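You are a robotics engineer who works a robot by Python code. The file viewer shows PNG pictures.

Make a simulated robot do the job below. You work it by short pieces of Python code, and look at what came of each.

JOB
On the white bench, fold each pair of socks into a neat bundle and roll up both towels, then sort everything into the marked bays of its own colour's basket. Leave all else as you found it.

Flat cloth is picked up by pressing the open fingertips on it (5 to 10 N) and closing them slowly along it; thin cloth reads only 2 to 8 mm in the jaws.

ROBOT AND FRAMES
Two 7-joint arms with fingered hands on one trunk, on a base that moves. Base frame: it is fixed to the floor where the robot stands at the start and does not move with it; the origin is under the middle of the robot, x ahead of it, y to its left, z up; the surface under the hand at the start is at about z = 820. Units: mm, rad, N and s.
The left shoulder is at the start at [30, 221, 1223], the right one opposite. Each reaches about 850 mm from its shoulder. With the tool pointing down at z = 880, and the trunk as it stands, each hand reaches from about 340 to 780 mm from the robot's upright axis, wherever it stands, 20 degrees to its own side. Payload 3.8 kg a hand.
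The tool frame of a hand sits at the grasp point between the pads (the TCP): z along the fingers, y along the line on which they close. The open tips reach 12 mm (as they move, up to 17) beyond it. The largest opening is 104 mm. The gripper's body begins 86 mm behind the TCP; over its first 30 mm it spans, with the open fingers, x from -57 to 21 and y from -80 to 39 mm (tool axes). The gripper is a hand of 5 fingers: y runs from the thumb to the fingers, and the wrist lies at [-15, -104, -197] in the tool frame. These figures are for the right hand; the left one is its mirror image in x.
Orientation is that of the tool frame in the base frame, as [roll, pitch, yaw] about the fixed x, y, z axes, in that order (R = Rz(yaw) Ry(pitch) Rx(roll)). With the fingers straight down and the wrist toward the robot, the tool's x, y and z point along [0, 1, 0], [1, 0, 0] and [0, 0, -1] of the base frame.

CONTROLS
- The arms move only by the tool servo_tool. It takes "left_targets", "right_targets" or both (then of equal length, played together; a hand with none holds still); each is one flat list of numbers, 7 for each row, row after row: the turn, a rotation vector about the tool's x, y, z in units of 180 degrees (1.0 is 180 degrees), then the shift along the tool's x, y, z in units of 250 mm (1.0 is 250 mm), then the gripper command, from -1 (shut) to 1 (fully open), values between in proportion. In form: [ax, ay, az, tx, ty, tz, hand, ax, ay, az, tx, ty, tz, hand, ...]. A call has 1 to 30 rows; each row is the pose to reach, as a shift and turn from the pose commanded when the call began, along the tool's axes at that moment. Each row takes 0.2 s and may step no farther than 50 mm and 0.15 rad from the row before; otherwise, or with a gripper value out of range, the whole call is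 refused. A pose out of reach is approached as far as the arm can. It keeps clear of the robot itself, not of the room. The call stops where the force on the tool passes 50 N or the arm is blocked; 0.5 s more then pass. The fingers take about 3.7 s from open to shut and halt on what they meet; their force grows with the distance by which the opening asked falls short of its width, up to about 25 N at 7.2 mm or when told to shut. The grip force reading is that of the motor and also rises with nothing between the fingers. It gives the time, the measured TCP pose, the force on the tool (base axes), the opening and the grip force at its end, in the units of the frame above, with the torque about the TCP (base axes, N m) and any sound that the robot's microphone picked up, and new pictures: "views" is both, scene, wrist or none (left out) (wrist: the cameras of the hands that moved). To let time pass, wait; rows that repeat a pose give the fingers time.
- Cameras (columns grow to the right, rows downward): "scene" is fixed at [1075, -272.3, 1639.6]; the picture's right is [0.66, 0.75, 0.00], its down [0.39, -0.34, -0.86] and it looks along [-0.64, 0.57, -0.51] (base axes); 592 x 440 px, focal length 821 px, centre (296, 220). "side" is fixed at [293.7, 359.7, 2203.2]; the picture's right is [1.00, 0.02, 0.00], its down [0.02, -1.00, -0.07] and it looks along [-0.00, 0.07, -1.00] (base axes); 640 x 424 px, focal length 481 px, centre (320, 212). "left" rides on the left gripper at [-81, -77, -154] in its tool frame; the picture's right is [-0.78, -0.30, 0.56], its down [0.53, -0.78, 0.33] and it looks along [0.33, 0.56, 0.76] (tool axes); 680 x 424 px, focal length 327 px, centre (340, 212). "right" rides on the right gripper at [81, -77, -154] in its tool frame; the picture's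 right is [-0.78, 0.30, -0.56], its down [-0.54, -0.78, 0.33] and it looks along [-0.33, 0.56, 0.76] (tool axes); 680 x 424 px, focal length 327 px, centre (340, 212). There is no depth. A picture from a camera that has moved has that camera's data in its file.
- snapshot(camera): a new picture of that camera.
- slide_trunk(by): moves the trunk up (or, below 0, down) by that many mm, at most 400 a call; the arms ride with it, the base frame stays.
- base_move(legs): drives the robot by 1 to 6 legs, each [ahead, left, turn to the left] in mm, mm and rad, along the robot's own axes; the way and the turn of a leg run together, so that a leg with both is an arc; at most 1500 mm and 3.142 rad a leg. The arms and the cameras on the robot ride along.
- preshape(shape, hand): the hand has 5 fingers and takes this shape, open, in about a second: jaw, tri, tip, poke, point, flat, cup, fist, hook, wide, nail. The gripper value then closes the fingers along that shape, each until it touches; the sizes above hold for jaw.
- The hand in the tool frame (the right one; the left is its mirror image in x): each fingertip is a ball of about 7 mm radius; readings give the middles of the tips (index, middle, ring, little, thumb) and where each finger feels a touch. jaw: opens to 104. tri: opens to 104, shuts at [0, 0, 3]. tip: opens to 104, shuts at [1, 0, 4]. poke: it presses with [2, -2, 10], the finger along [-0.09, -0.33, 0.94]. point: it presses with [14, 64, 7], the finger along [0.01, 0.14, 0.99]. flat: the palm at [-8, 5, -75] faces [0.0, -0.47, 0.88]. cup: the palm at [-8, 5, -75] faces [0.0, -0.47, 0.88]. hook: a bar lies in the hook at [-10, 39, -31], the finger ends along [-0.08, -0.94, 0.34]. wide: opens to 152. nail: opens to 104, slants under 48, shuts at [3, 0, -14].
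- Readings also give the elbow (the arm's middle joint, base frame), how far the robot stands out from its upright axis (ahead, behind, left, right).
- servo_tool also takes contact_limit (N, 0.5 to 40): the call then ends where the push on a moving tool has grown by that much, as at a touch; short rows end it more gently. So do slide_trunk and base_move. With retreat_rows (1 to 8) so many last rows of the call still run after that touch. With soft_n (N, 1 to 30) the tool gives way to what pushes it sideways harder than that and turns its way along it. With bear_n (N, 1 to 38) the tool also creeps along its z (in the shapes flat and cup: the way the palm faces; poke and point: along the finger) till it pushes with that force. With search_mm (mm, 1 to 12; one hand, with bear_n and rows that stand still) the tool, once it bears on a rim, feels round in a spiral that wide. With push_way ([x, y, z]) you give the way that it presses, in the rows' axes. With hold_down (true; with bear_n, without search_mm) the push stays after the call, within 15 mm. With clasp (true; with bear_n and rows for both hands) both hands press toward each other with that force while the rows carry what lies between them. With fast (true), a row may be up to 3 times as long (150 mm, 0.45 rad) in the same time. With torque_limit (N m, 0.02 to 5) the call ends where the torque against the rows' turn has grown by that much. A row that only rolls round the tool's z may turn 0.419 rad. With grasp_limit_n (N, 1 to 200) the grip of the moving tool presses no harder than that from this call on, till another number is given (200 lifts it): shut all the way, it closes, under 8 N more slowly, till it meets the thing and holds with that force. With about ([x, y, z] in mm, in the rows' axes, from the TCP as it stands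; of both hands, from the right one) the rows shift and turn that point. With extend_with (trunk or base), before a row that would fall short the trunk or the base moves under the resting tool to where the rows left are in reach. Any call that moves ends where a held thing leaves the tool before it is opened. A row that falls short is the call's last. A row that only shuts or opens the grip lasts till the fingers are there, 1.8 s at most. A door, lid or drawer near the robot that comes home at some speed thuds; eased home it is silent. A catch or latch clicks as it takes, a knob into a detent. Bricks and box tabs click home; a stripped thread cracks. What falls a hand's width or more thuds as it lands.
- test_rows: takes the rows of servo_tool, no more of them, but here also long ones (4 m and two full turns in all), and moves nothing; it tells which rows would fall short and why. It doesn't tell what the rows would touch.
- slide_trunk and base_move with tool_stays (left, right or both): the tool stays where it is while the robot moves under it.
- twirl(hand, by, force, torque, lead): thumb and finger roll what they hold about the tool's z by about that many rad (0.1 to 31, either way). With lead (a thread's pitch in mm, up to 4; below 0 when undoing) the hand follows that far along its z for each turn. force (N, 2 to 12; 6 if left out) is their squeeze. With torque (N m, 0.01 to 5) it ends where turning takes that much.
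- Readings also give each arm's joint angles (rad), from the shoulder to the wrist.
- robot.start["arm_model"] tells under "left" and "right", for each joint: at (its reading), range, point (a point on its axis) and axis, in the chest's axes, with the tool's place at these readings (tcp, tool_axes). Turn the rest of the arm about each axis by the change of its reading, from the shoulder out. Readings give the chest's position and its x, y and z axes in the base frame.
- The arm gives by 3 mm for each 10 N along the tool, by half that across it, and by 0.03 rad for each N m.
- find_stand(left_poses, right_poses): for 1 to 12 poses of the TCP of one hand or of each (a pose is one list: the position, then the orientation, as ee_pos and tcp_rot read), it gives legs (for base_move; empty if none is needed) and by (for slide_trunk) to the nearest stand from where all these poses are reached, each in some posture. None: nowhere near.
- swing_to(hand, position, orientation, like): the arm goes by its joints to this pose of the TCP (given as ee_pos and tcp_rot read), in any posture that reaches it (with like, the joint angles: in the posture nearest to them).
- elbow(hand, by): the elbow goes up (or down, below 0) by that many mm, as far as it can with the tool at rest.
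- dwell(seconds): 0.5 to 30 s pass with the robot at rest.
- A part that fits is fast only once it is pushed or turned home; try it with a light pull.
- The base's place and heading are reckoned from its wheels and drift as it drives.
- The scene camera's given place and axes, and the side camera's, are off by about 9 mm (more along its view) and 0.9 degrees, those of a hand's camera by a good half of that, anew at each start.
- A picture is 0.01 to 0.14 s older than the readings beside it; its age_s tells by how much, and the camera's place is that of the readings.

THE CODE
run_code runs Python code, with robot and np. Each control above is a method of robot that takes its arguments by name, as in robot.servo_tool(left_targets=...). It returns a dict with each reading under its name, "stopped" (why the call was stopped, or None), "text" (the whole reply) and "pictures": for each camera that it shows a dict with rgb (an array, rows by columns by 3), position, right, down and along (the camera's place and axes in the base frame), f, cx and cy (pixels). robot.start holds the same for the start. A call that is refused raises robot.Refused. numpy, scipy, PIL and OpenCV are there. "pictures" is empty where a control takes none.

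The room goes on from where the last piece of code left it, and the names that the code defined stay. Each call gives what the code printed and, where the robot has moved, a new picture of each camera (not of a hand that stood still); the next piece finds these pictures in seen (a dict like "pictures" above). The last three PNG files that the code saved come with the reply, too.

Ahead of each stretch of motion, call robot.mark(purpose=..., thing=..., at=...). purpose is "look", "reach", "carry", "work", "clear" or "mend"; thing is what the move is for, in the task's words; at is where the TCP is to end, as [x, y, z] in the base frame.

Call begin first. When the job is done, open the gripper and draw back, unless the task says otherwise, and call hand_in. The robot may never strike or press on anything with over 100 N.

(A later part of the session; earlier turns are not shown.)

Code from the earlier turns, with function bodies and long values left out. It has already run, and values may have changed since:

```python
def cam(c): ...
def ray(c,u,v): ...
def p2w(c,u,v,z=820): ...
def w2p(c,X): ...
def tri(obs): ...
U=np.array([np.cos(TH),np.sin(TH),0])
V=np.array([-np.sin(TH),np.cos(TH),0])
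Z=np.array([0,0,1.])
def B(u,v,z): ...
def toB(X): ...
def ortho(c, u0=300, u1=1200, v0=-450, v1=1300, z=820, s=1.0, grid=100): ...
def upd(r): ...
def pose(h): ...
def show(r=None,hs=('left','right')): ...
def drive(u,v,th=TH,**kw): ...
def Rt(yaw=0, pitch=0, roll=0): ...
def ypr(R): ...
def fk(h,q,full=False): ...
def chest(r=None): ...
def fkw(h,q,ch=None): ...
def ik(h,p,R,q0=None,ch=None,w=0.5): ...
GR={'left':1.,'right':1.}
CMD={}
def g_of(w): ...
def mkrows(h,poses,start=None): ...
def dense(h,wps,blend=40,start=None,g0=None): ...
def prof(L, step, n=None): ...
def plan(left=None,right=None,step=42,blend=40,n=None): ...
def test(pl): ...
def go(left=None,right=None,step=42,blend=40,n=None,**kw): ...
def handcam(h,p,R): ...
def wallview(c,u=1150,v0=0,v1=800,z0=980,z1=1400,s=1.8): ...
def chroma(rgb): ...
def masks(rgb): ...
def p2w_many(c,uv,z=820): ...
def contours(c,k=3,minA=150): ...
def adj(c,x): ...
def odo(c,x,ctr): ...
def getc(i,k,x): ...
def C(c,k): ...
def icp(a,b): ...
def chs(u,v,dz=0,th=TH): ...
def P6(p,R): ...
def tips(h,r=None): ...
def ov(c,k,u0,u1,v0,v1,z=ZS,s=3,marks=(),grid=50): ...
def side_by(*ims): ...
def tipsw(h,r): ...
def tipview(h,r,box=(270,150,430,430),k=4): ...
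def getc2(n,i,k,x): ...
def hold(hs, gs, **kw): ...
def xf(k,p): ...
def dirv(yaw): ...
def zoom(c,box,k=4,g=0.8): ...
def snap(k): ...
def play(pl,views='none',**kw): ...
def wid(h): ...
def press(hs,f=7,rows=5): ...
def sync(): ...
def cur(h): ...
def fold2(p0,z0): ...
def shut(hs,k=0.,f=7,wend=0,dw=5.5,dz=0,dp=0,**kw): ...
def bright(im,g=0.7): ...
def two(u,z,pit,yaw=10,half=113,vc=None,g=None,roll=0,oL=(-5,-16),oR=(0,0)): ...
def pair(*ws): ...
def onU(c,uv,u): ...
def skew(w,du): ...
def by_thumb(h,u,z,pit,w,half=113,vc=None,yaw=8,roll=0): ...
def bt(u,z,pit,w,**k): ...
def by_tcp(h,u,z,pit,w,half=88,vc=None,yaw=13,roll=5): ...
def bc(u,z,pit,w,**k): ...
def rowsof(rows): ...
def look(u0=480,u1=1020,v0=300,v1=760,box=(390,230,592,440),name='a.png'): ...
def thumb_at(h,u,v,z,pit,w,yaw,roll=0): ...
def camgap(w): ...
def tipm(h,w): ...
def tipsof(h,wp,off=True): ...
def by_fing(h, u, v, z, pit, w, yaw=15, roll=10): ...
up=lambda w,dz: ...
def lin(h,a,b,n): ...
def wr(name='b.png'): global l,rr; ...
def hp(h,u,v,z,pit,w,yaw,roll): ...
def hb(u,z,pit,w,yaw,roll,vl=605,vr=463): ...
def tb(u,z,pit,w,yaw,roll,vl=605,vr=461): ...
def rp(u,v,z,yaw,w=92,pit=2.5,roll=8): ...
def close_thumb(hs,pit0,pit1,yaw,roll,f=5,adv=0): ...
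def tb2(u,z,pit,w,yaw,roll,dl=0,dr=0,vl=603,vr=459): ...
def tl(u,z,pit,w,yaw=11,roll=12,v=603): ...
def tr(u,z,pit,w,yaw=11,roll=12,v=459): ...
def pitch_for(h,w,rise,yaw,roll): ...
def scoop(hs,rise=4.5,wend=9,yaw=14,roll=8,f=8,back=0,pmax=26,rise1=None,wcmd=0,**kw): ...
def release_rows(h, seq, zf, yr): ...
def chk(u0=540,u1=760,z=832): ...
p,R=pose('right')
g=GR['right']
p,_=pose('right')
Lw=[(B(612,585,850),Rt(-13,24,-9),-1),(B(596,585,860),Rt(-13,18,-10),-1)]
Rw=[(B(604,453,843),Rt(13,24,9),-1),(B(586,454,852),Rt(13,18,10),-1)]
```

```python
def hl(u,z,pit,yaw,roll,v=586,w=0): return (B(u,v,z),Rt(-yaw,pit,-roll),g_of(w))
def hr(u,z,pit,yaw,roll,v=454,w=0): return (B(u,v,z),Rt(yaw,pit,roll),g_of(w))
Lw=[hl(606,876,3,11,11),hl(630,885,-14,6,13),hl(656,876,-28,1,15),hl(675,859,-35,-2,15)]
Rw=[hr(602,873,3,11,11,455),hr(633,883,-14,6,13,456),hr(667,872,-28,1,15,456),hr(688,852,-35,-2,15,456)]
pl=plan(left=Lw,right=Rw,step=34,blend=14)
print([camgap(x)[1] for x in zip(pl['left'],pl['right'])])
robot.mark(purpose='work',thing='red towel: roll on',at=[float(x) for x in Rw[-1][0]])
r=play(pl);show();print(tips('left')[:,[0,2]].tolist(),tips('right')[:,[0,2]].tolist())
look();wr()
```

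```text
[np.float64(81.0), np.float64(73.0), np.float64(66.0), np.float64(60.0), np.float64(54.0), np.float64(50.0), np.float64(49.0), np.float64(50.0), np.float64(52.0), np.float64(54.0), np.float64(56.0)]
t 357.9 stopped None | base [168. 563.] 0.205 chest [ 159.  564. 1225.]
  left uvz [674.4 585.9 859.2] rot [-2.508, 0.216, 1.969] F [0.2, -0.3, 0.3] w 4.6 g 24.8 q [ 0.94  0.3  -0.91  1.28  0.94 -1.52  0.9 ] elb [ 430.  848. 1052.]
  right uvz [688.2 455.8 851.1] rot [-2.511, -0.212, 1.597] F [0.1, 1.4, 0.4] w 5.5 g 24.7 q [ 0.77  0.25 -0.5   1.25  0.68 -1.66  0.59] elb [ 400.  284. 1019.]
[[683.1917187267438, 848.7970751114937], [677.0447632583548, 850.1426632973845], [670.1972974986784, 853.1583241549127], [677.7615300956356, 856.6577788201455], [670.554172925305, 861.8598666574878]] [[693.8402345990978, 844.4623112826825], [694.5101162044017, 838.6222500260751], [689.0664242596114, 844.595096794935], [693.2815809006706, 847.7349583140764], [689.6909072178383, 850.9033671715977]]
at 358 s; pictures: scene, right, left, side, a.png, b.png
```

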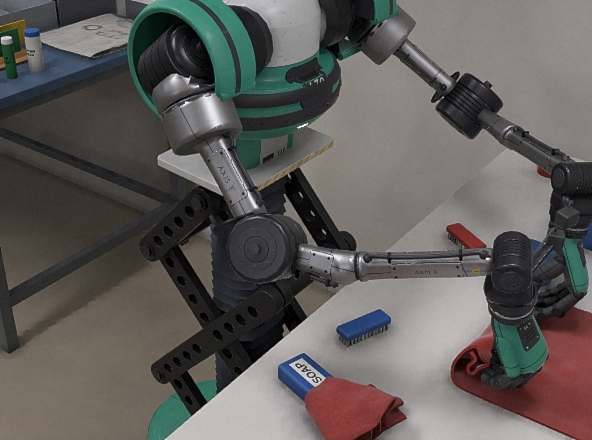

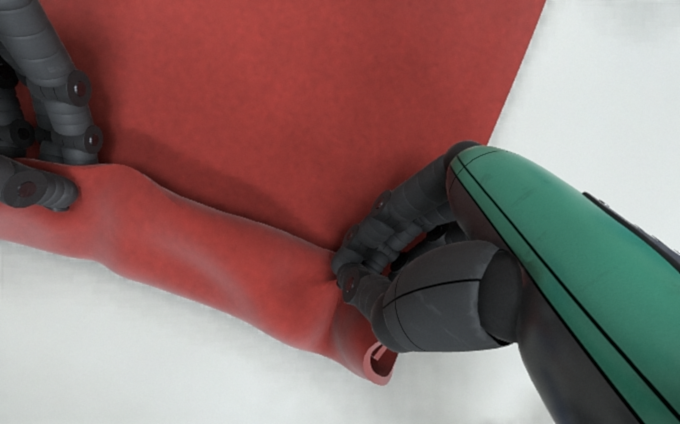

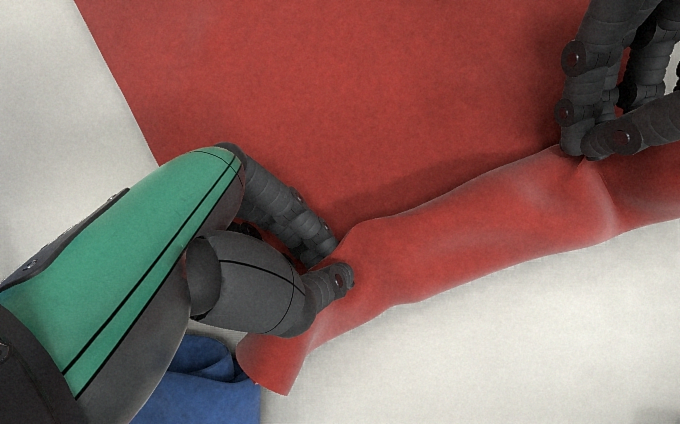

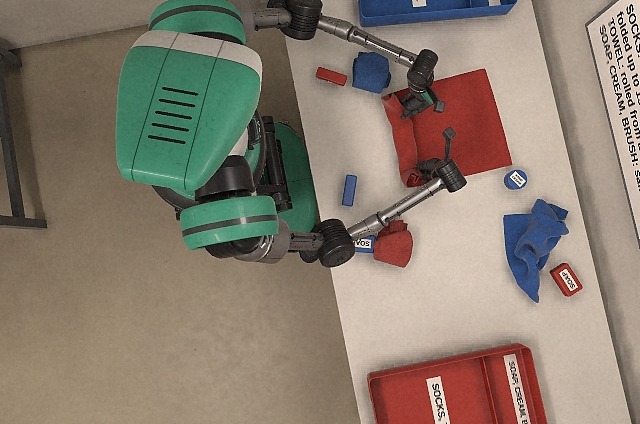

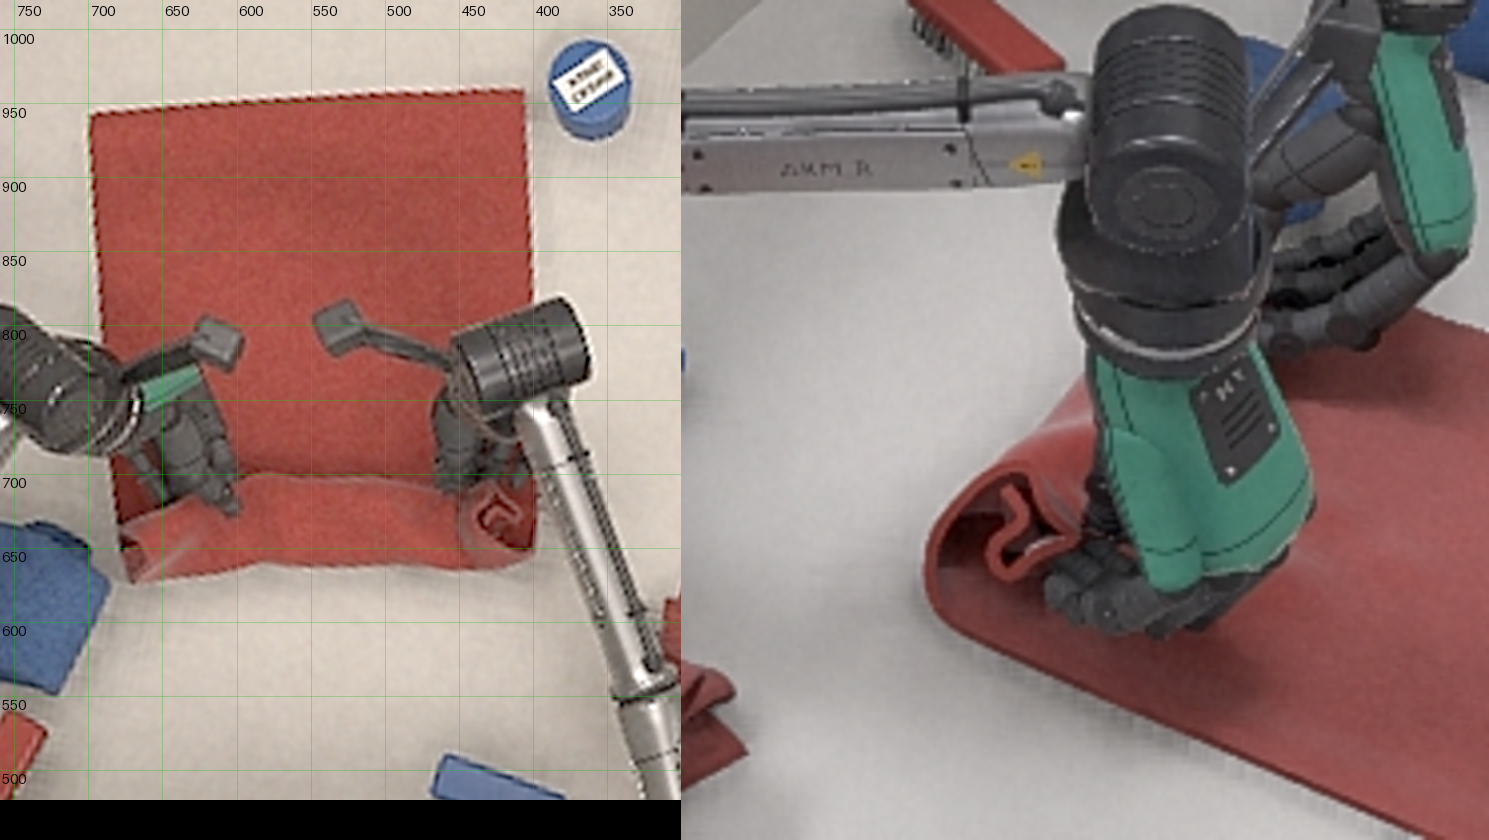

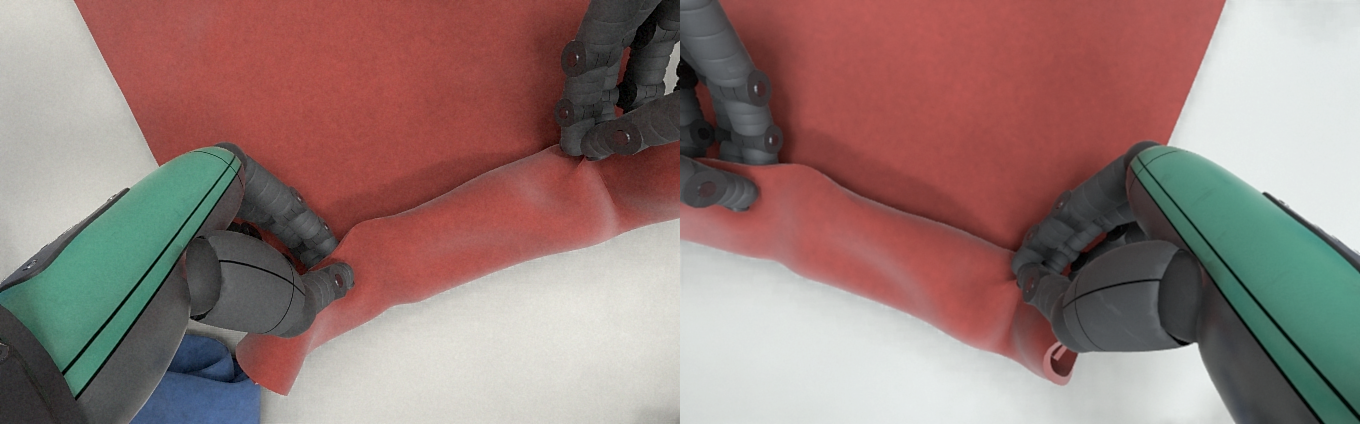

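```python
seq=[(688,854,9),(687,853,14),(686,851,19),(685,849,24),(684,847,29),(683,845,34),(682,844,39),(682,844,42)]
Rr=release_rows('right',seq,837,(456,-1,12,16,12))
Lr=release_rows('left',[(670+i*0.6,z+7,w) for i,(u,z,w) in enumerate(seq)],844,(586,-1,12,16,12))
print([camgap(x)[1] for x in zip(Lr,Rr)])
r=play({'left':Lr,'right':Rr});show();print(tips('left')[:,[0,2]].tolist(),tips('right')[:,[0,2]].tolist())
chk(570,790,836)
```

```text
[np.float64(57.0), np.float64(54.0), np.float64(53.0), np.float64(53.0), np.float64(54.0), np.float64(55.0), np.float64(55.0), np.float64(54.0)]
t 360.0 stopped None | base [168. 563.] 0.205 chest [ 159.  564. 1225.]
  left uvz [703.  580.7 851.6] rot [-3.085, 0.201, 1.584] F [0.1, -0.1, 0.0] w 41.9 g 0.1 q [ 0.83  0.47 -1.02  1.6   0.61 -1.1   0.81] elb [ 399.  894. 1036.]
  right uvz [710.9 461.1 844.8] rot [-3.088, -0.207, 1.975] F [0.2, 0.4, 0.3] w 43.2 g 0.1 q [ 0.52  0.4  -0.53  1.61  0.55 -1.19  0.38] elb [339. 243. 986.]
[[729.244908556491, 847.3885327467787], [731.9870751491598, 843.8229991987777], [737.0487119622792, 844.5145749646015], [741.8895670415343, 853.0302963111761], [673.3010407299781, 850.2355274153437]] [[737.0505500677764, 841.0367195101709], [739.678901063455, 837.2397671280398], [743.0036568809488, 837.1974498454632], [749.3602222183836, 846.5948350132261], [680.2141787038745, 843.8951790914314]]
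at 360 s; pictures: scene, right, left, side, a.png, b.png, c.png
```

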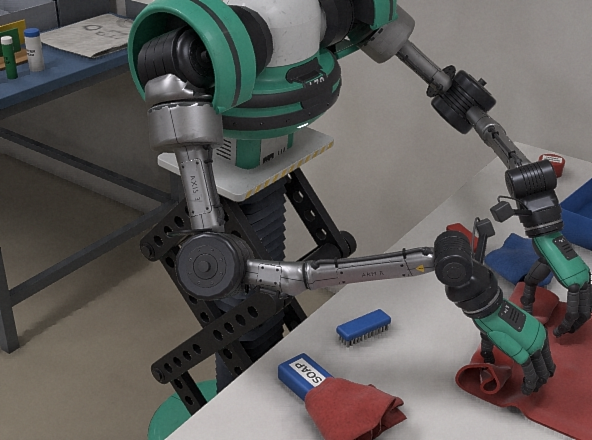

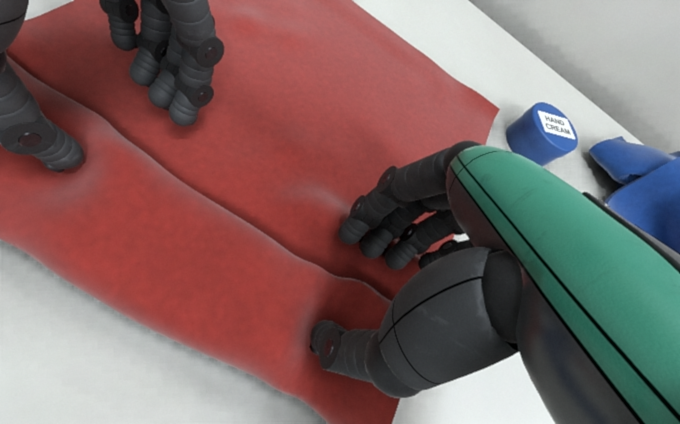

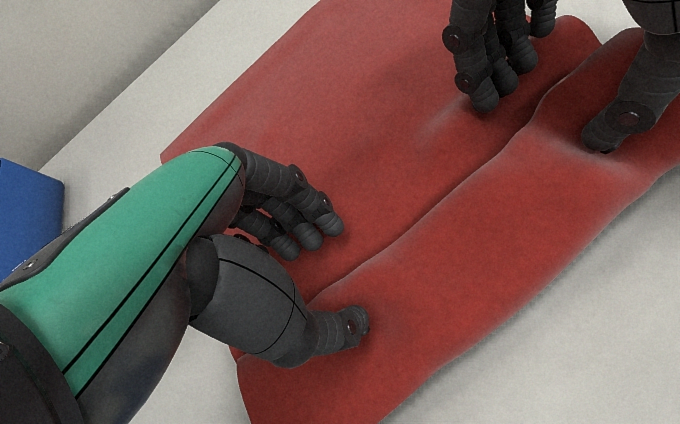

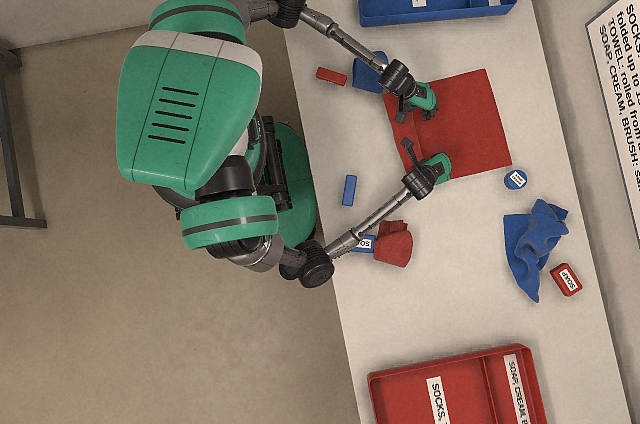

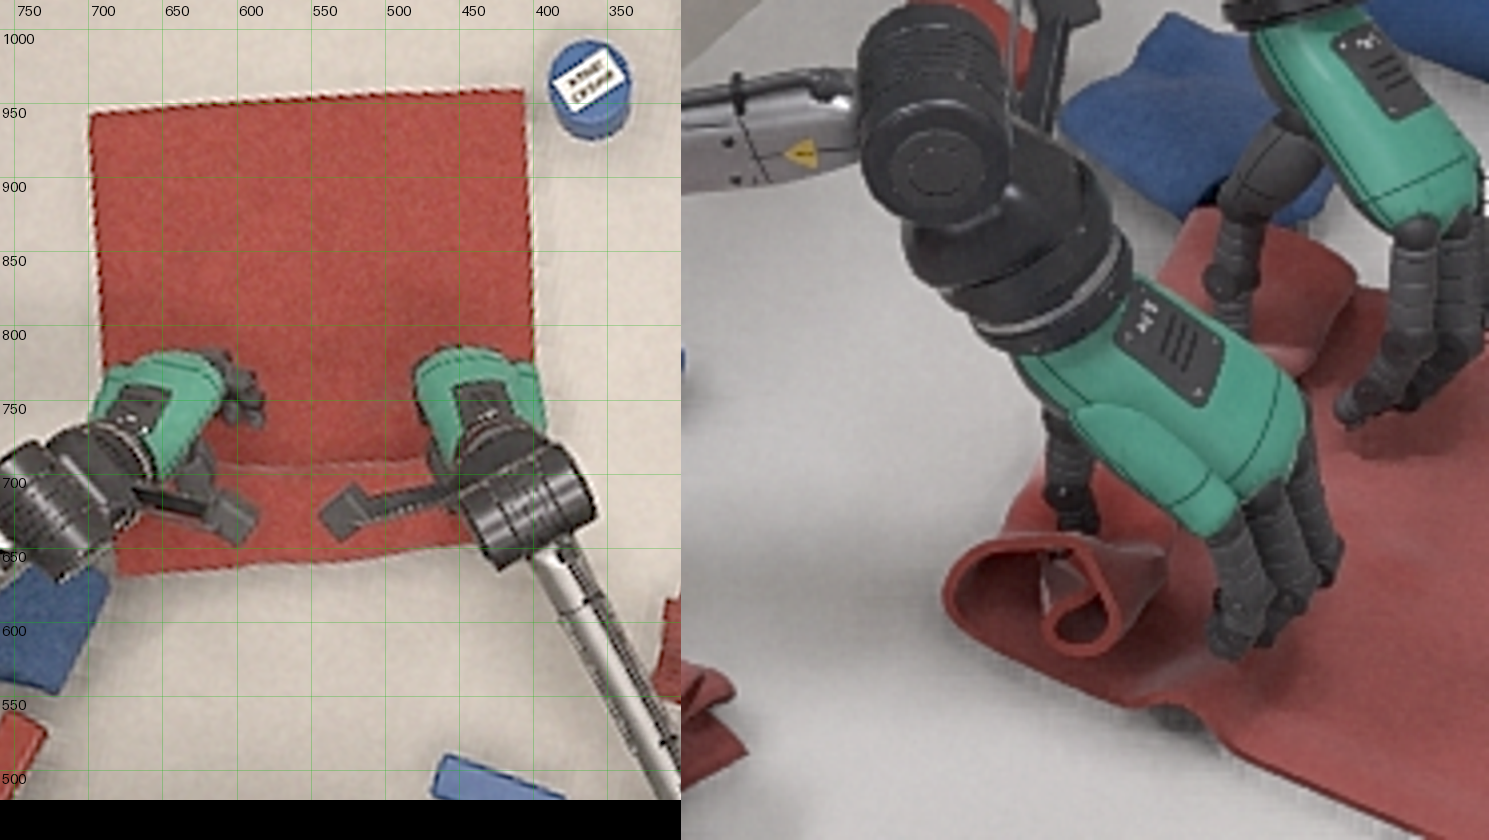

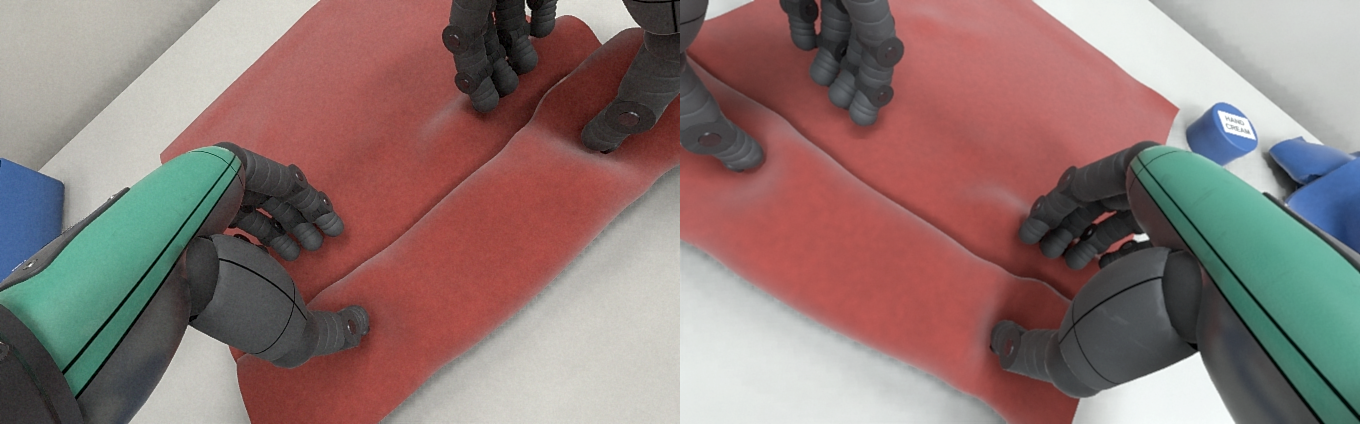

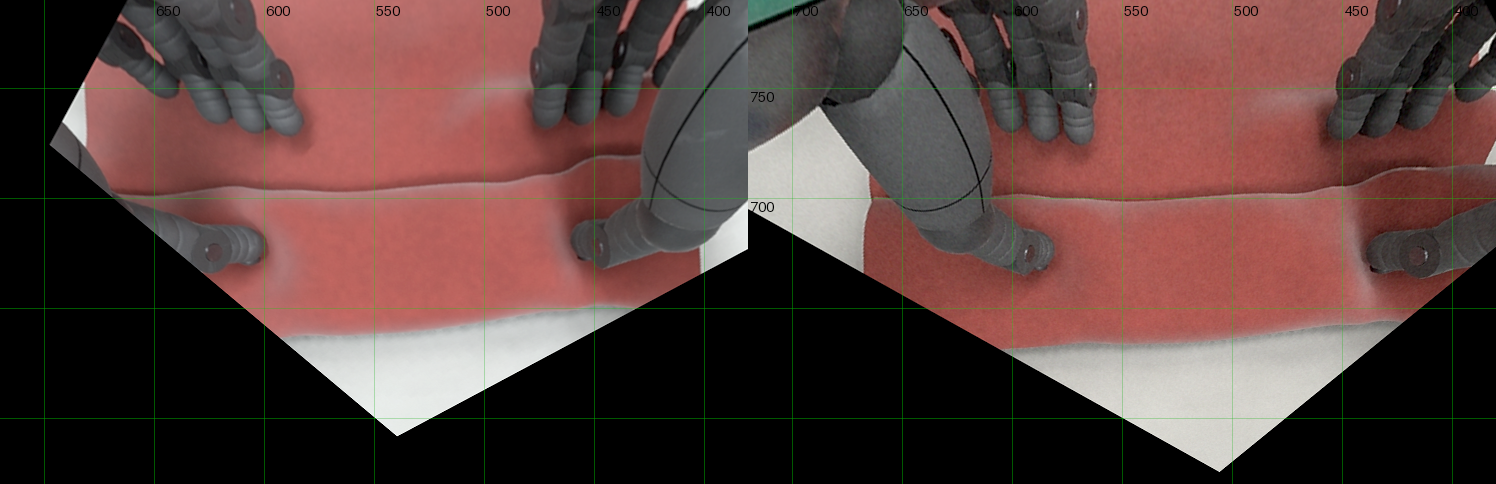

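```python
def step_back(nl,fl,nr,fr,vl,vr,rise,zt=878,yaw=13,roll=8,gap=11,inset=13):
    # n*/f*: near and front edge of the roll in each hand's own frame; v*: thumb line
    W={}
    for h,n,f,v,zb in (('left',nl,fl,vl,835.5),('right',nr,fr,vr,827.5)):
        s=1 if h=='left' else -1;w=(f-inset-(n-gap))/np.cos(np.radians(yaw))-15
        p=pitch_for(h,w,rise,yaw,roll);t=tips(h)[4];zz=zt+zb-827.5
        def at(u,v,z,p,w,ya=yaw,ro=roll):
            R=Rt(-s*ya,p,-s*ro);M=toB(tipm(h,w)@R.T);return (B(u,v,z)-B(*M[4]),R,g_of(w))
        p0=ypr(pose(h)[1])[1];w0=wid(h)
        W[h]=[at(t[0]-2,t[1],zz-10,p0+(p-p0)*.3,w0+(w-w0)*.3,yaw,11),at((t[0]+n-gap)/2,(t[1]+v)/2,zz,p0+(p-p0)*.7,w0+(w-w0)*.7,yaw,9.5),at(n-gap,v,zz-10,p,w),at(n-gap,v,zb+3,p,w)]
    pl=plan(**W,step=24,blend=10);print([camgap(x)[1] for x in zip(pl['left'],pl['right'])])
    play(pl);return press(('left','right'),f=7,rows=2)
sync()
robot.mark(purpose='reach',thing='red towel roll',at=[float(x) for x in B(668,468,836)])
r=step_back(632,699,650,712,594,463,10);show();print(tips('left')[:,[0,2]].tolist(),tips('right')[:,[0,2]].tolist())
chk(570,790,836)
```

```text
[np.float64(55.0), np.float64(58.0), np.float64(57.0), np.float64(54.0), np.float64(52.0), np.float64(52.0), np.float64(52.0)]
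t 363.8 stopped None | base [168. 563.] 0.205 chest [ 157.  565. 1225.]
  left uvz [653.8 585.1 844.4] rot [2.946, 0.142, 1.523] F [-0.4, 1.7, 6.9] w 51.8 g 0.1 q [ 0.63  0.62 -1.07  1.9   0.19 -0.98  1.03] elb [ 347.  934. 1017.]
  right uvz [668.9 471.2 836.3] rot [2.929, -0.135, 2.038] F [-1.0, -0.2, 7.4] w 46.9 g 0.0 q [ 0.24  0.48 -0.53  1.89  0.28 -0.93  0.48] elb [266. 221. 965.]
[[684.1716023412803, 847.3718426725194], [688.220684301946, 845.0599845286235], [691.6738091991343, 846.5614868728969], [696.3049348266484, 856.8384711429945], [623.2591884294386, 834.9094366800274]] [[696.558026023158, 839.5813739327743], [701.8638840518331, 837.1149764319703], [705.9258164914615, 838.902711365509], [707.6441667884811, 848.0765161425434], [639.6748646999887, 827.2758269521362]]
at 364 s; pictures: scene, right, left, side, a.png, b.png, c.png
```

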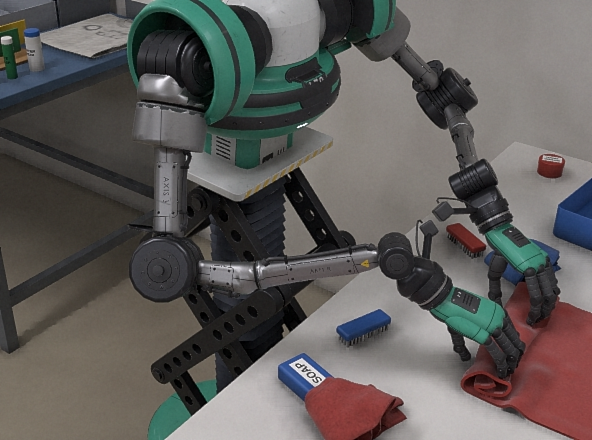

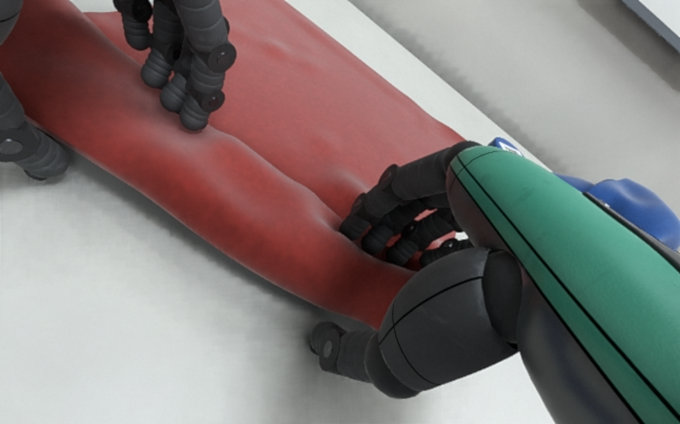

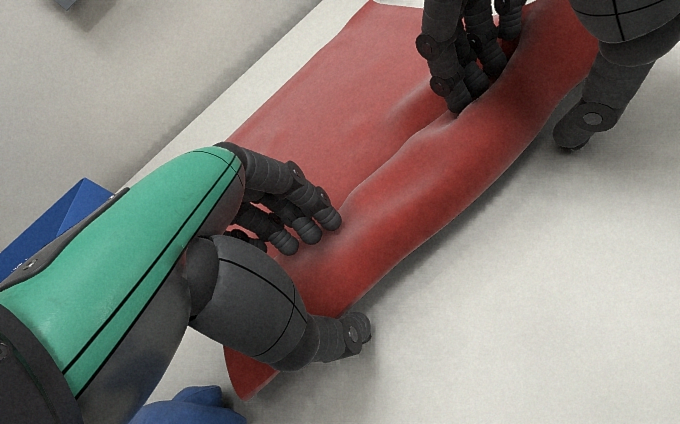

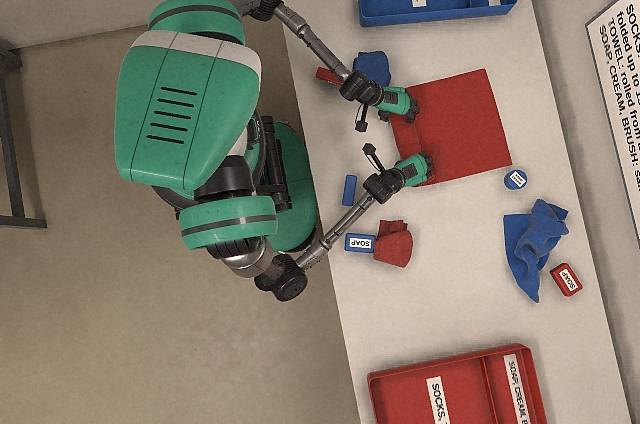

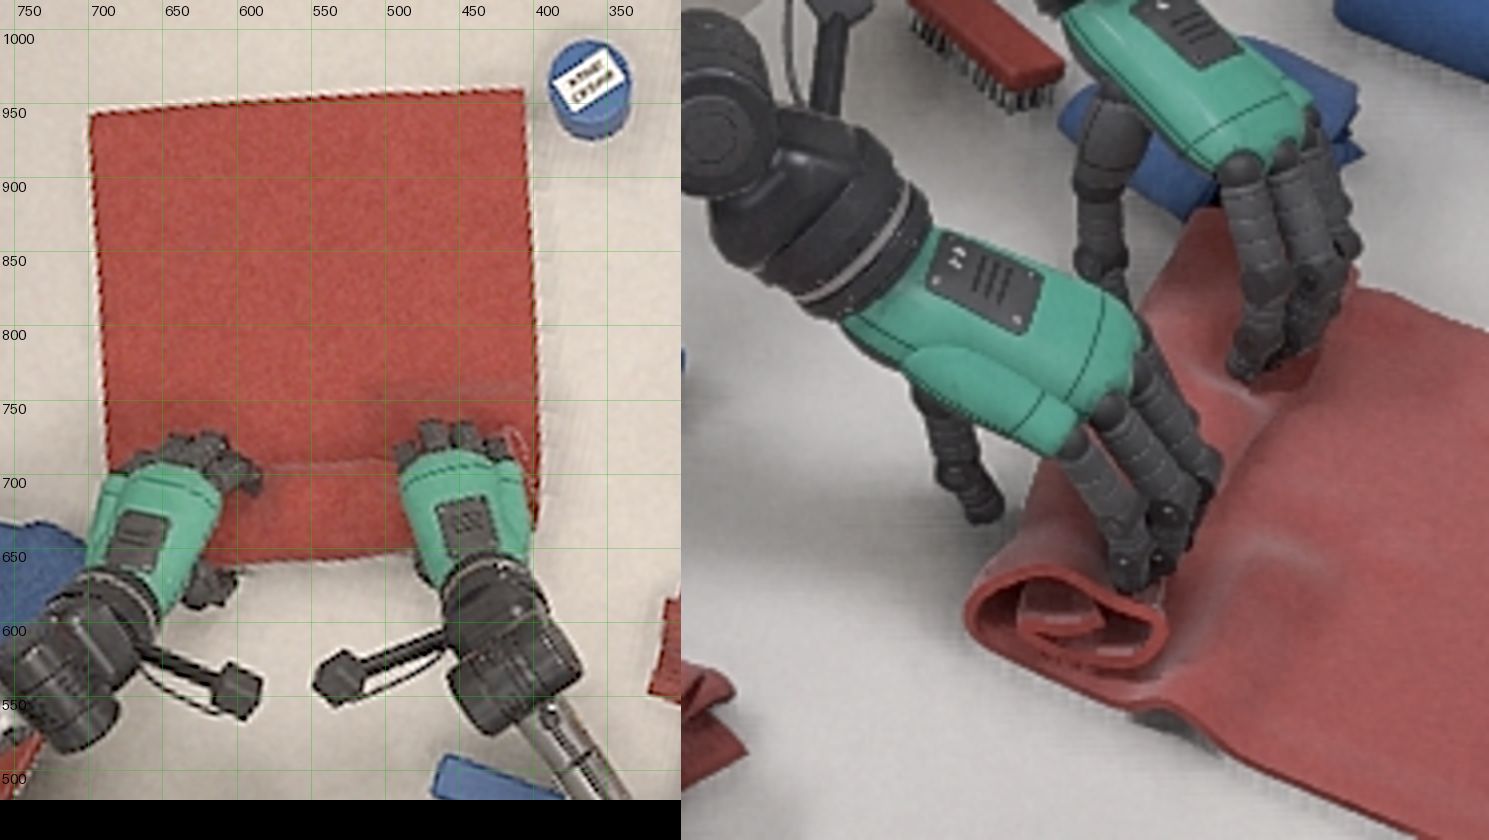

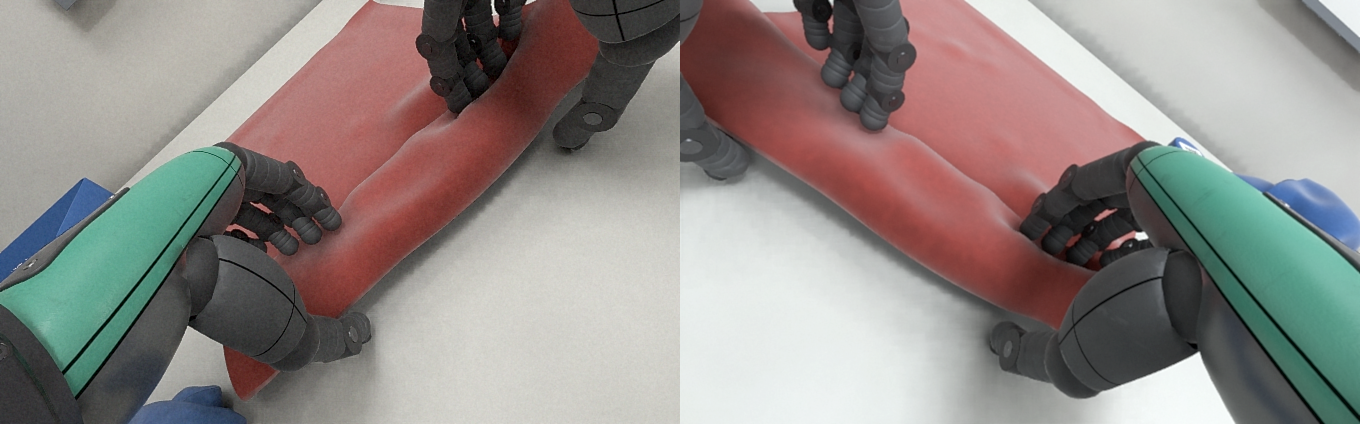

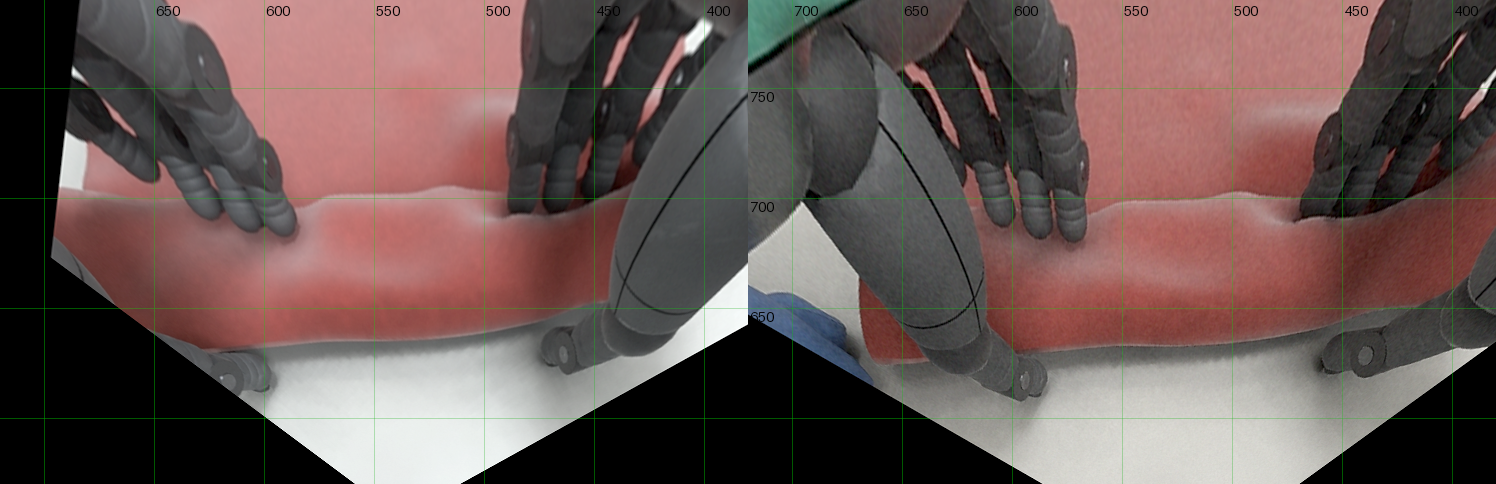

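```python
robot.mark(purpose='work',thing='red towel: roll on',at=[float(x) for x in B(652,465,853)])
r=scoop(('left','right'),rise=10,rise1=11,wend=16,yaw=13,roll=9,f=8,back=3,pmax=28,wcmd=3);show();print(tips('left')[:,[0,2]].tolist(),tips('right')[:,[0,2]].tolist())
wr('c.png')
if not r['stopped'] and min(wid('left'),wid('right'))>7:
    ul,vl,_=toB(pose('left')[0]);ur,vr,_=toB(pose('right')[0])
    Lw=[hl(ul-15,851,24,13,9,vl-1,3),hl(590,856,17,13,10,vl-6,3),hl(596,872,0,10,12,vl-6,3),hl(618,876,-20,4,15,vl-6,3),hl(646,864,-35,-2,16,vl-6,3)]
    Rw=[hr(ur-15,843,24,13,9,vr-1,3),hr(596,848,17,13,10,vr-6,3),hr(602,864,0,10,12,vr-6,3),hr(624,868,-20,4,15,vr-6,3),hr(652,856,-35,-2,16,vr-6,3)]
    pl=plan(left=Lw,right=Rw,step=34,blend=12);print([camgap(x)[1] for x in zip(pl['left'],pl['right'])])
    r=play(pl);show();print(tips('left')[:,[0,2]].tolist(),tips('right')[:,[0,2]].tolist())
look();wr()
```

```text
t 366.8 stopped None | base [168. 563.] 0.205 chest [ 156.  564. 1225.]
  left uvz [668.3 583.5 841.4] rot [2.681, 0.141, 1.482] F [-0.6, -1.5, 9.0] w 12.2 g 24.7 q [ 0.47  0.62 -1.02  1.88 -0.22 -0.75  1.2 ] elb [314. 934. 997.]
  right uvz [681.4 473.1 832.9] rot [2.687, -0.141, 2.082] F [-1.1, 1.8, 8.2] w 14.0 g 24.9 q [ 0.11  0.46 -0.49  1.86  0.13 -0.59  0.49] elb [233. 225. 956.]
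[[682.4824941171967, 845.9246574787221], [684.6971697201961, 842.7886019035002], [686.1170237030193, 840.8862840536309], [685.0894719500516, 851.0571334484586], [662.8488471920082, 839.3519053472081]] [[695.7016739362098, 837.4125025867947], [698.6188249916457, 833.6697331037543], [700.6321811489155, 833.457575380639], [700.4688300314523, 842.6271523897685], [675.9931652354958, 831.1933844714147]]
at 367 s; pictures: scene, right, left, side, c.png, a.png, b.png
```

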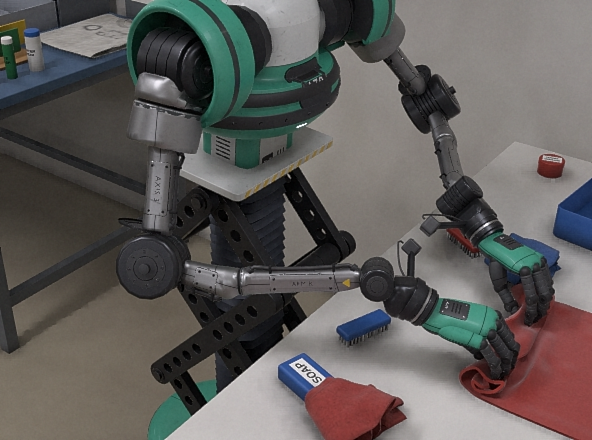

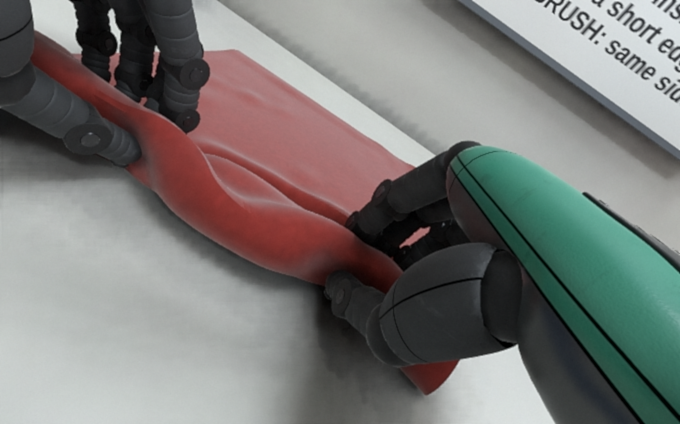

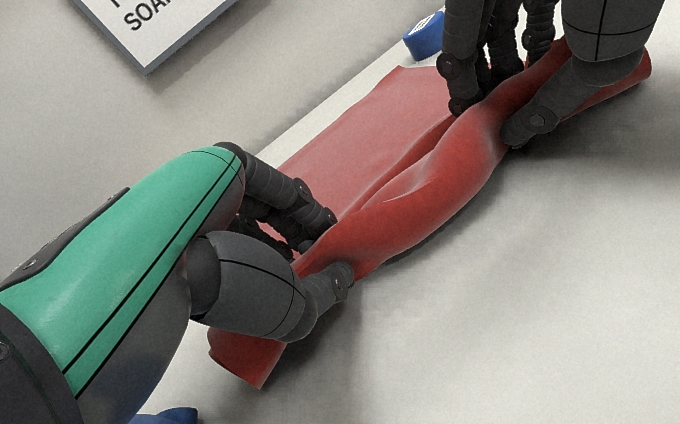

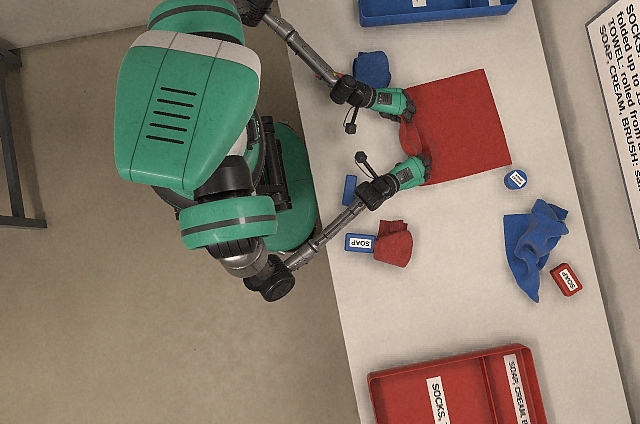

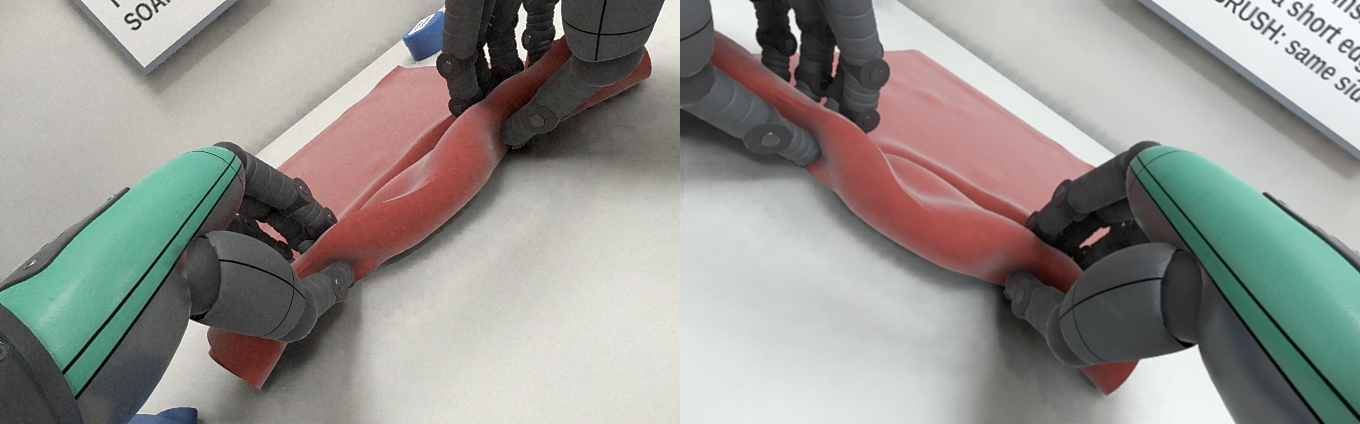

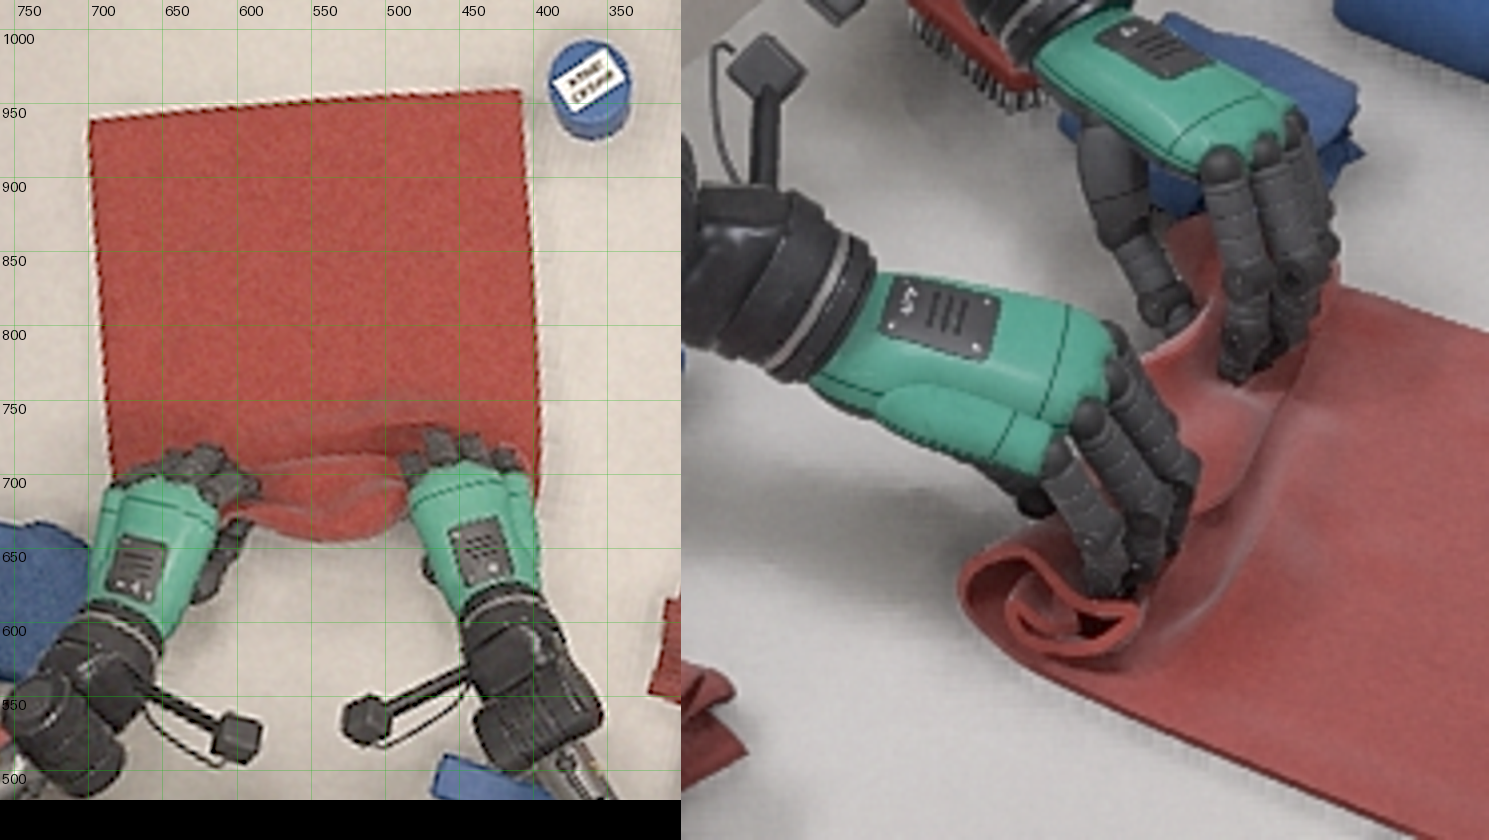

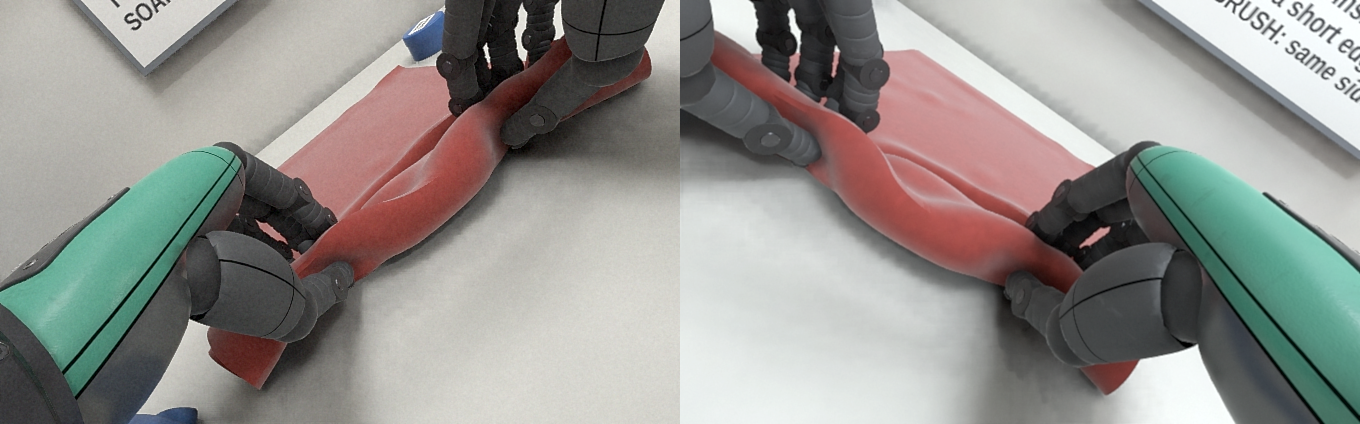

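```python
sync()
ul,vl,_=toB(pose('left')[0]);ur,vr,_=toB(pose('right')[0])
Lw=[hl(ul-15,853,24,13,9,vl-1,3),hl(586,858,17,13,10,vl-4,3),hl(592,874,0,10,12,vl-3,3),hl(614,879,-20,4,16,vl-3,3),hl(642,866,-35,-2,17,vl-3,3)]
Rw=[hr(ur-15,845,24,13,9,vr-1,3),hr(594,850,17,13,10,vr-6,3),hr(600,866,0,10,12,vr-6,3),hr(622,871,-20,4,16,vr-6,3),hr(650,858,-35,-2,17,vr-6,3)]
pl=plan(left=Lw,right=Rw,step=36,blend=12);print([camgap(x)[1] for x in zip(pl['left'],pl['right'])])
r=play(pl);show();print(tips('left')[:,[0,2]].tolist(),tips('right')[:,[0,2]].tolist())
look();wr()
```

```text
[np.float64(64.0), np.float64(64.0), np.float64(63.0), np.float64(58.0), np.float64(53.0), np.float64(47.0), np.float64(45.0), np.float64(44.0), np.float64(44.0), np.float64(45.0), np.float64(46.0), np.float64(49.0), np.float64(51.0)]
t 369.9 stopped None | base [168. 563.] 0.205 chest [ 158.  564. 1225.]
  left uvz [642.9 580.8 860.8] rot [-2.502, 0.241, 1.999] F [-0.1, 0.2, -0.2] w 4.1 g 2.3 q [ 0.82  0.34 -0.84  1.45  0.88 -1.56  0.98] elb [ 408.  860. 1030.]
  right uvz [650.5 466.8 852.4] rot [-2.499, -0.241, 1.56] F [-0.3, 1.4, 0.2] w 4.1 g 8.5 q [ 0.62  0.25 -0.43  1.46  0.64 -1.72  0.66] elb [368. 282. 993.]
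[[650.9069418400007, 852.465476150448], [647.1667937297947, 849.0698514691501], [641.8018548820946, 851.0231818343524], [645.4724725574249, 856.3648030962515], [630.925932640754, 864.5545955088121]] [[658.8293160895931, 844.2240698957266], [654.0498135498374, 841.4668996365947], [650.2163574203602, 841.8032588859679], [654.2355753869559, 847.9509757535926], [639.1524083614687, 857.0628098920997]]
at 370 s; pictures: scene, right, left, side, a.png, b.png
```

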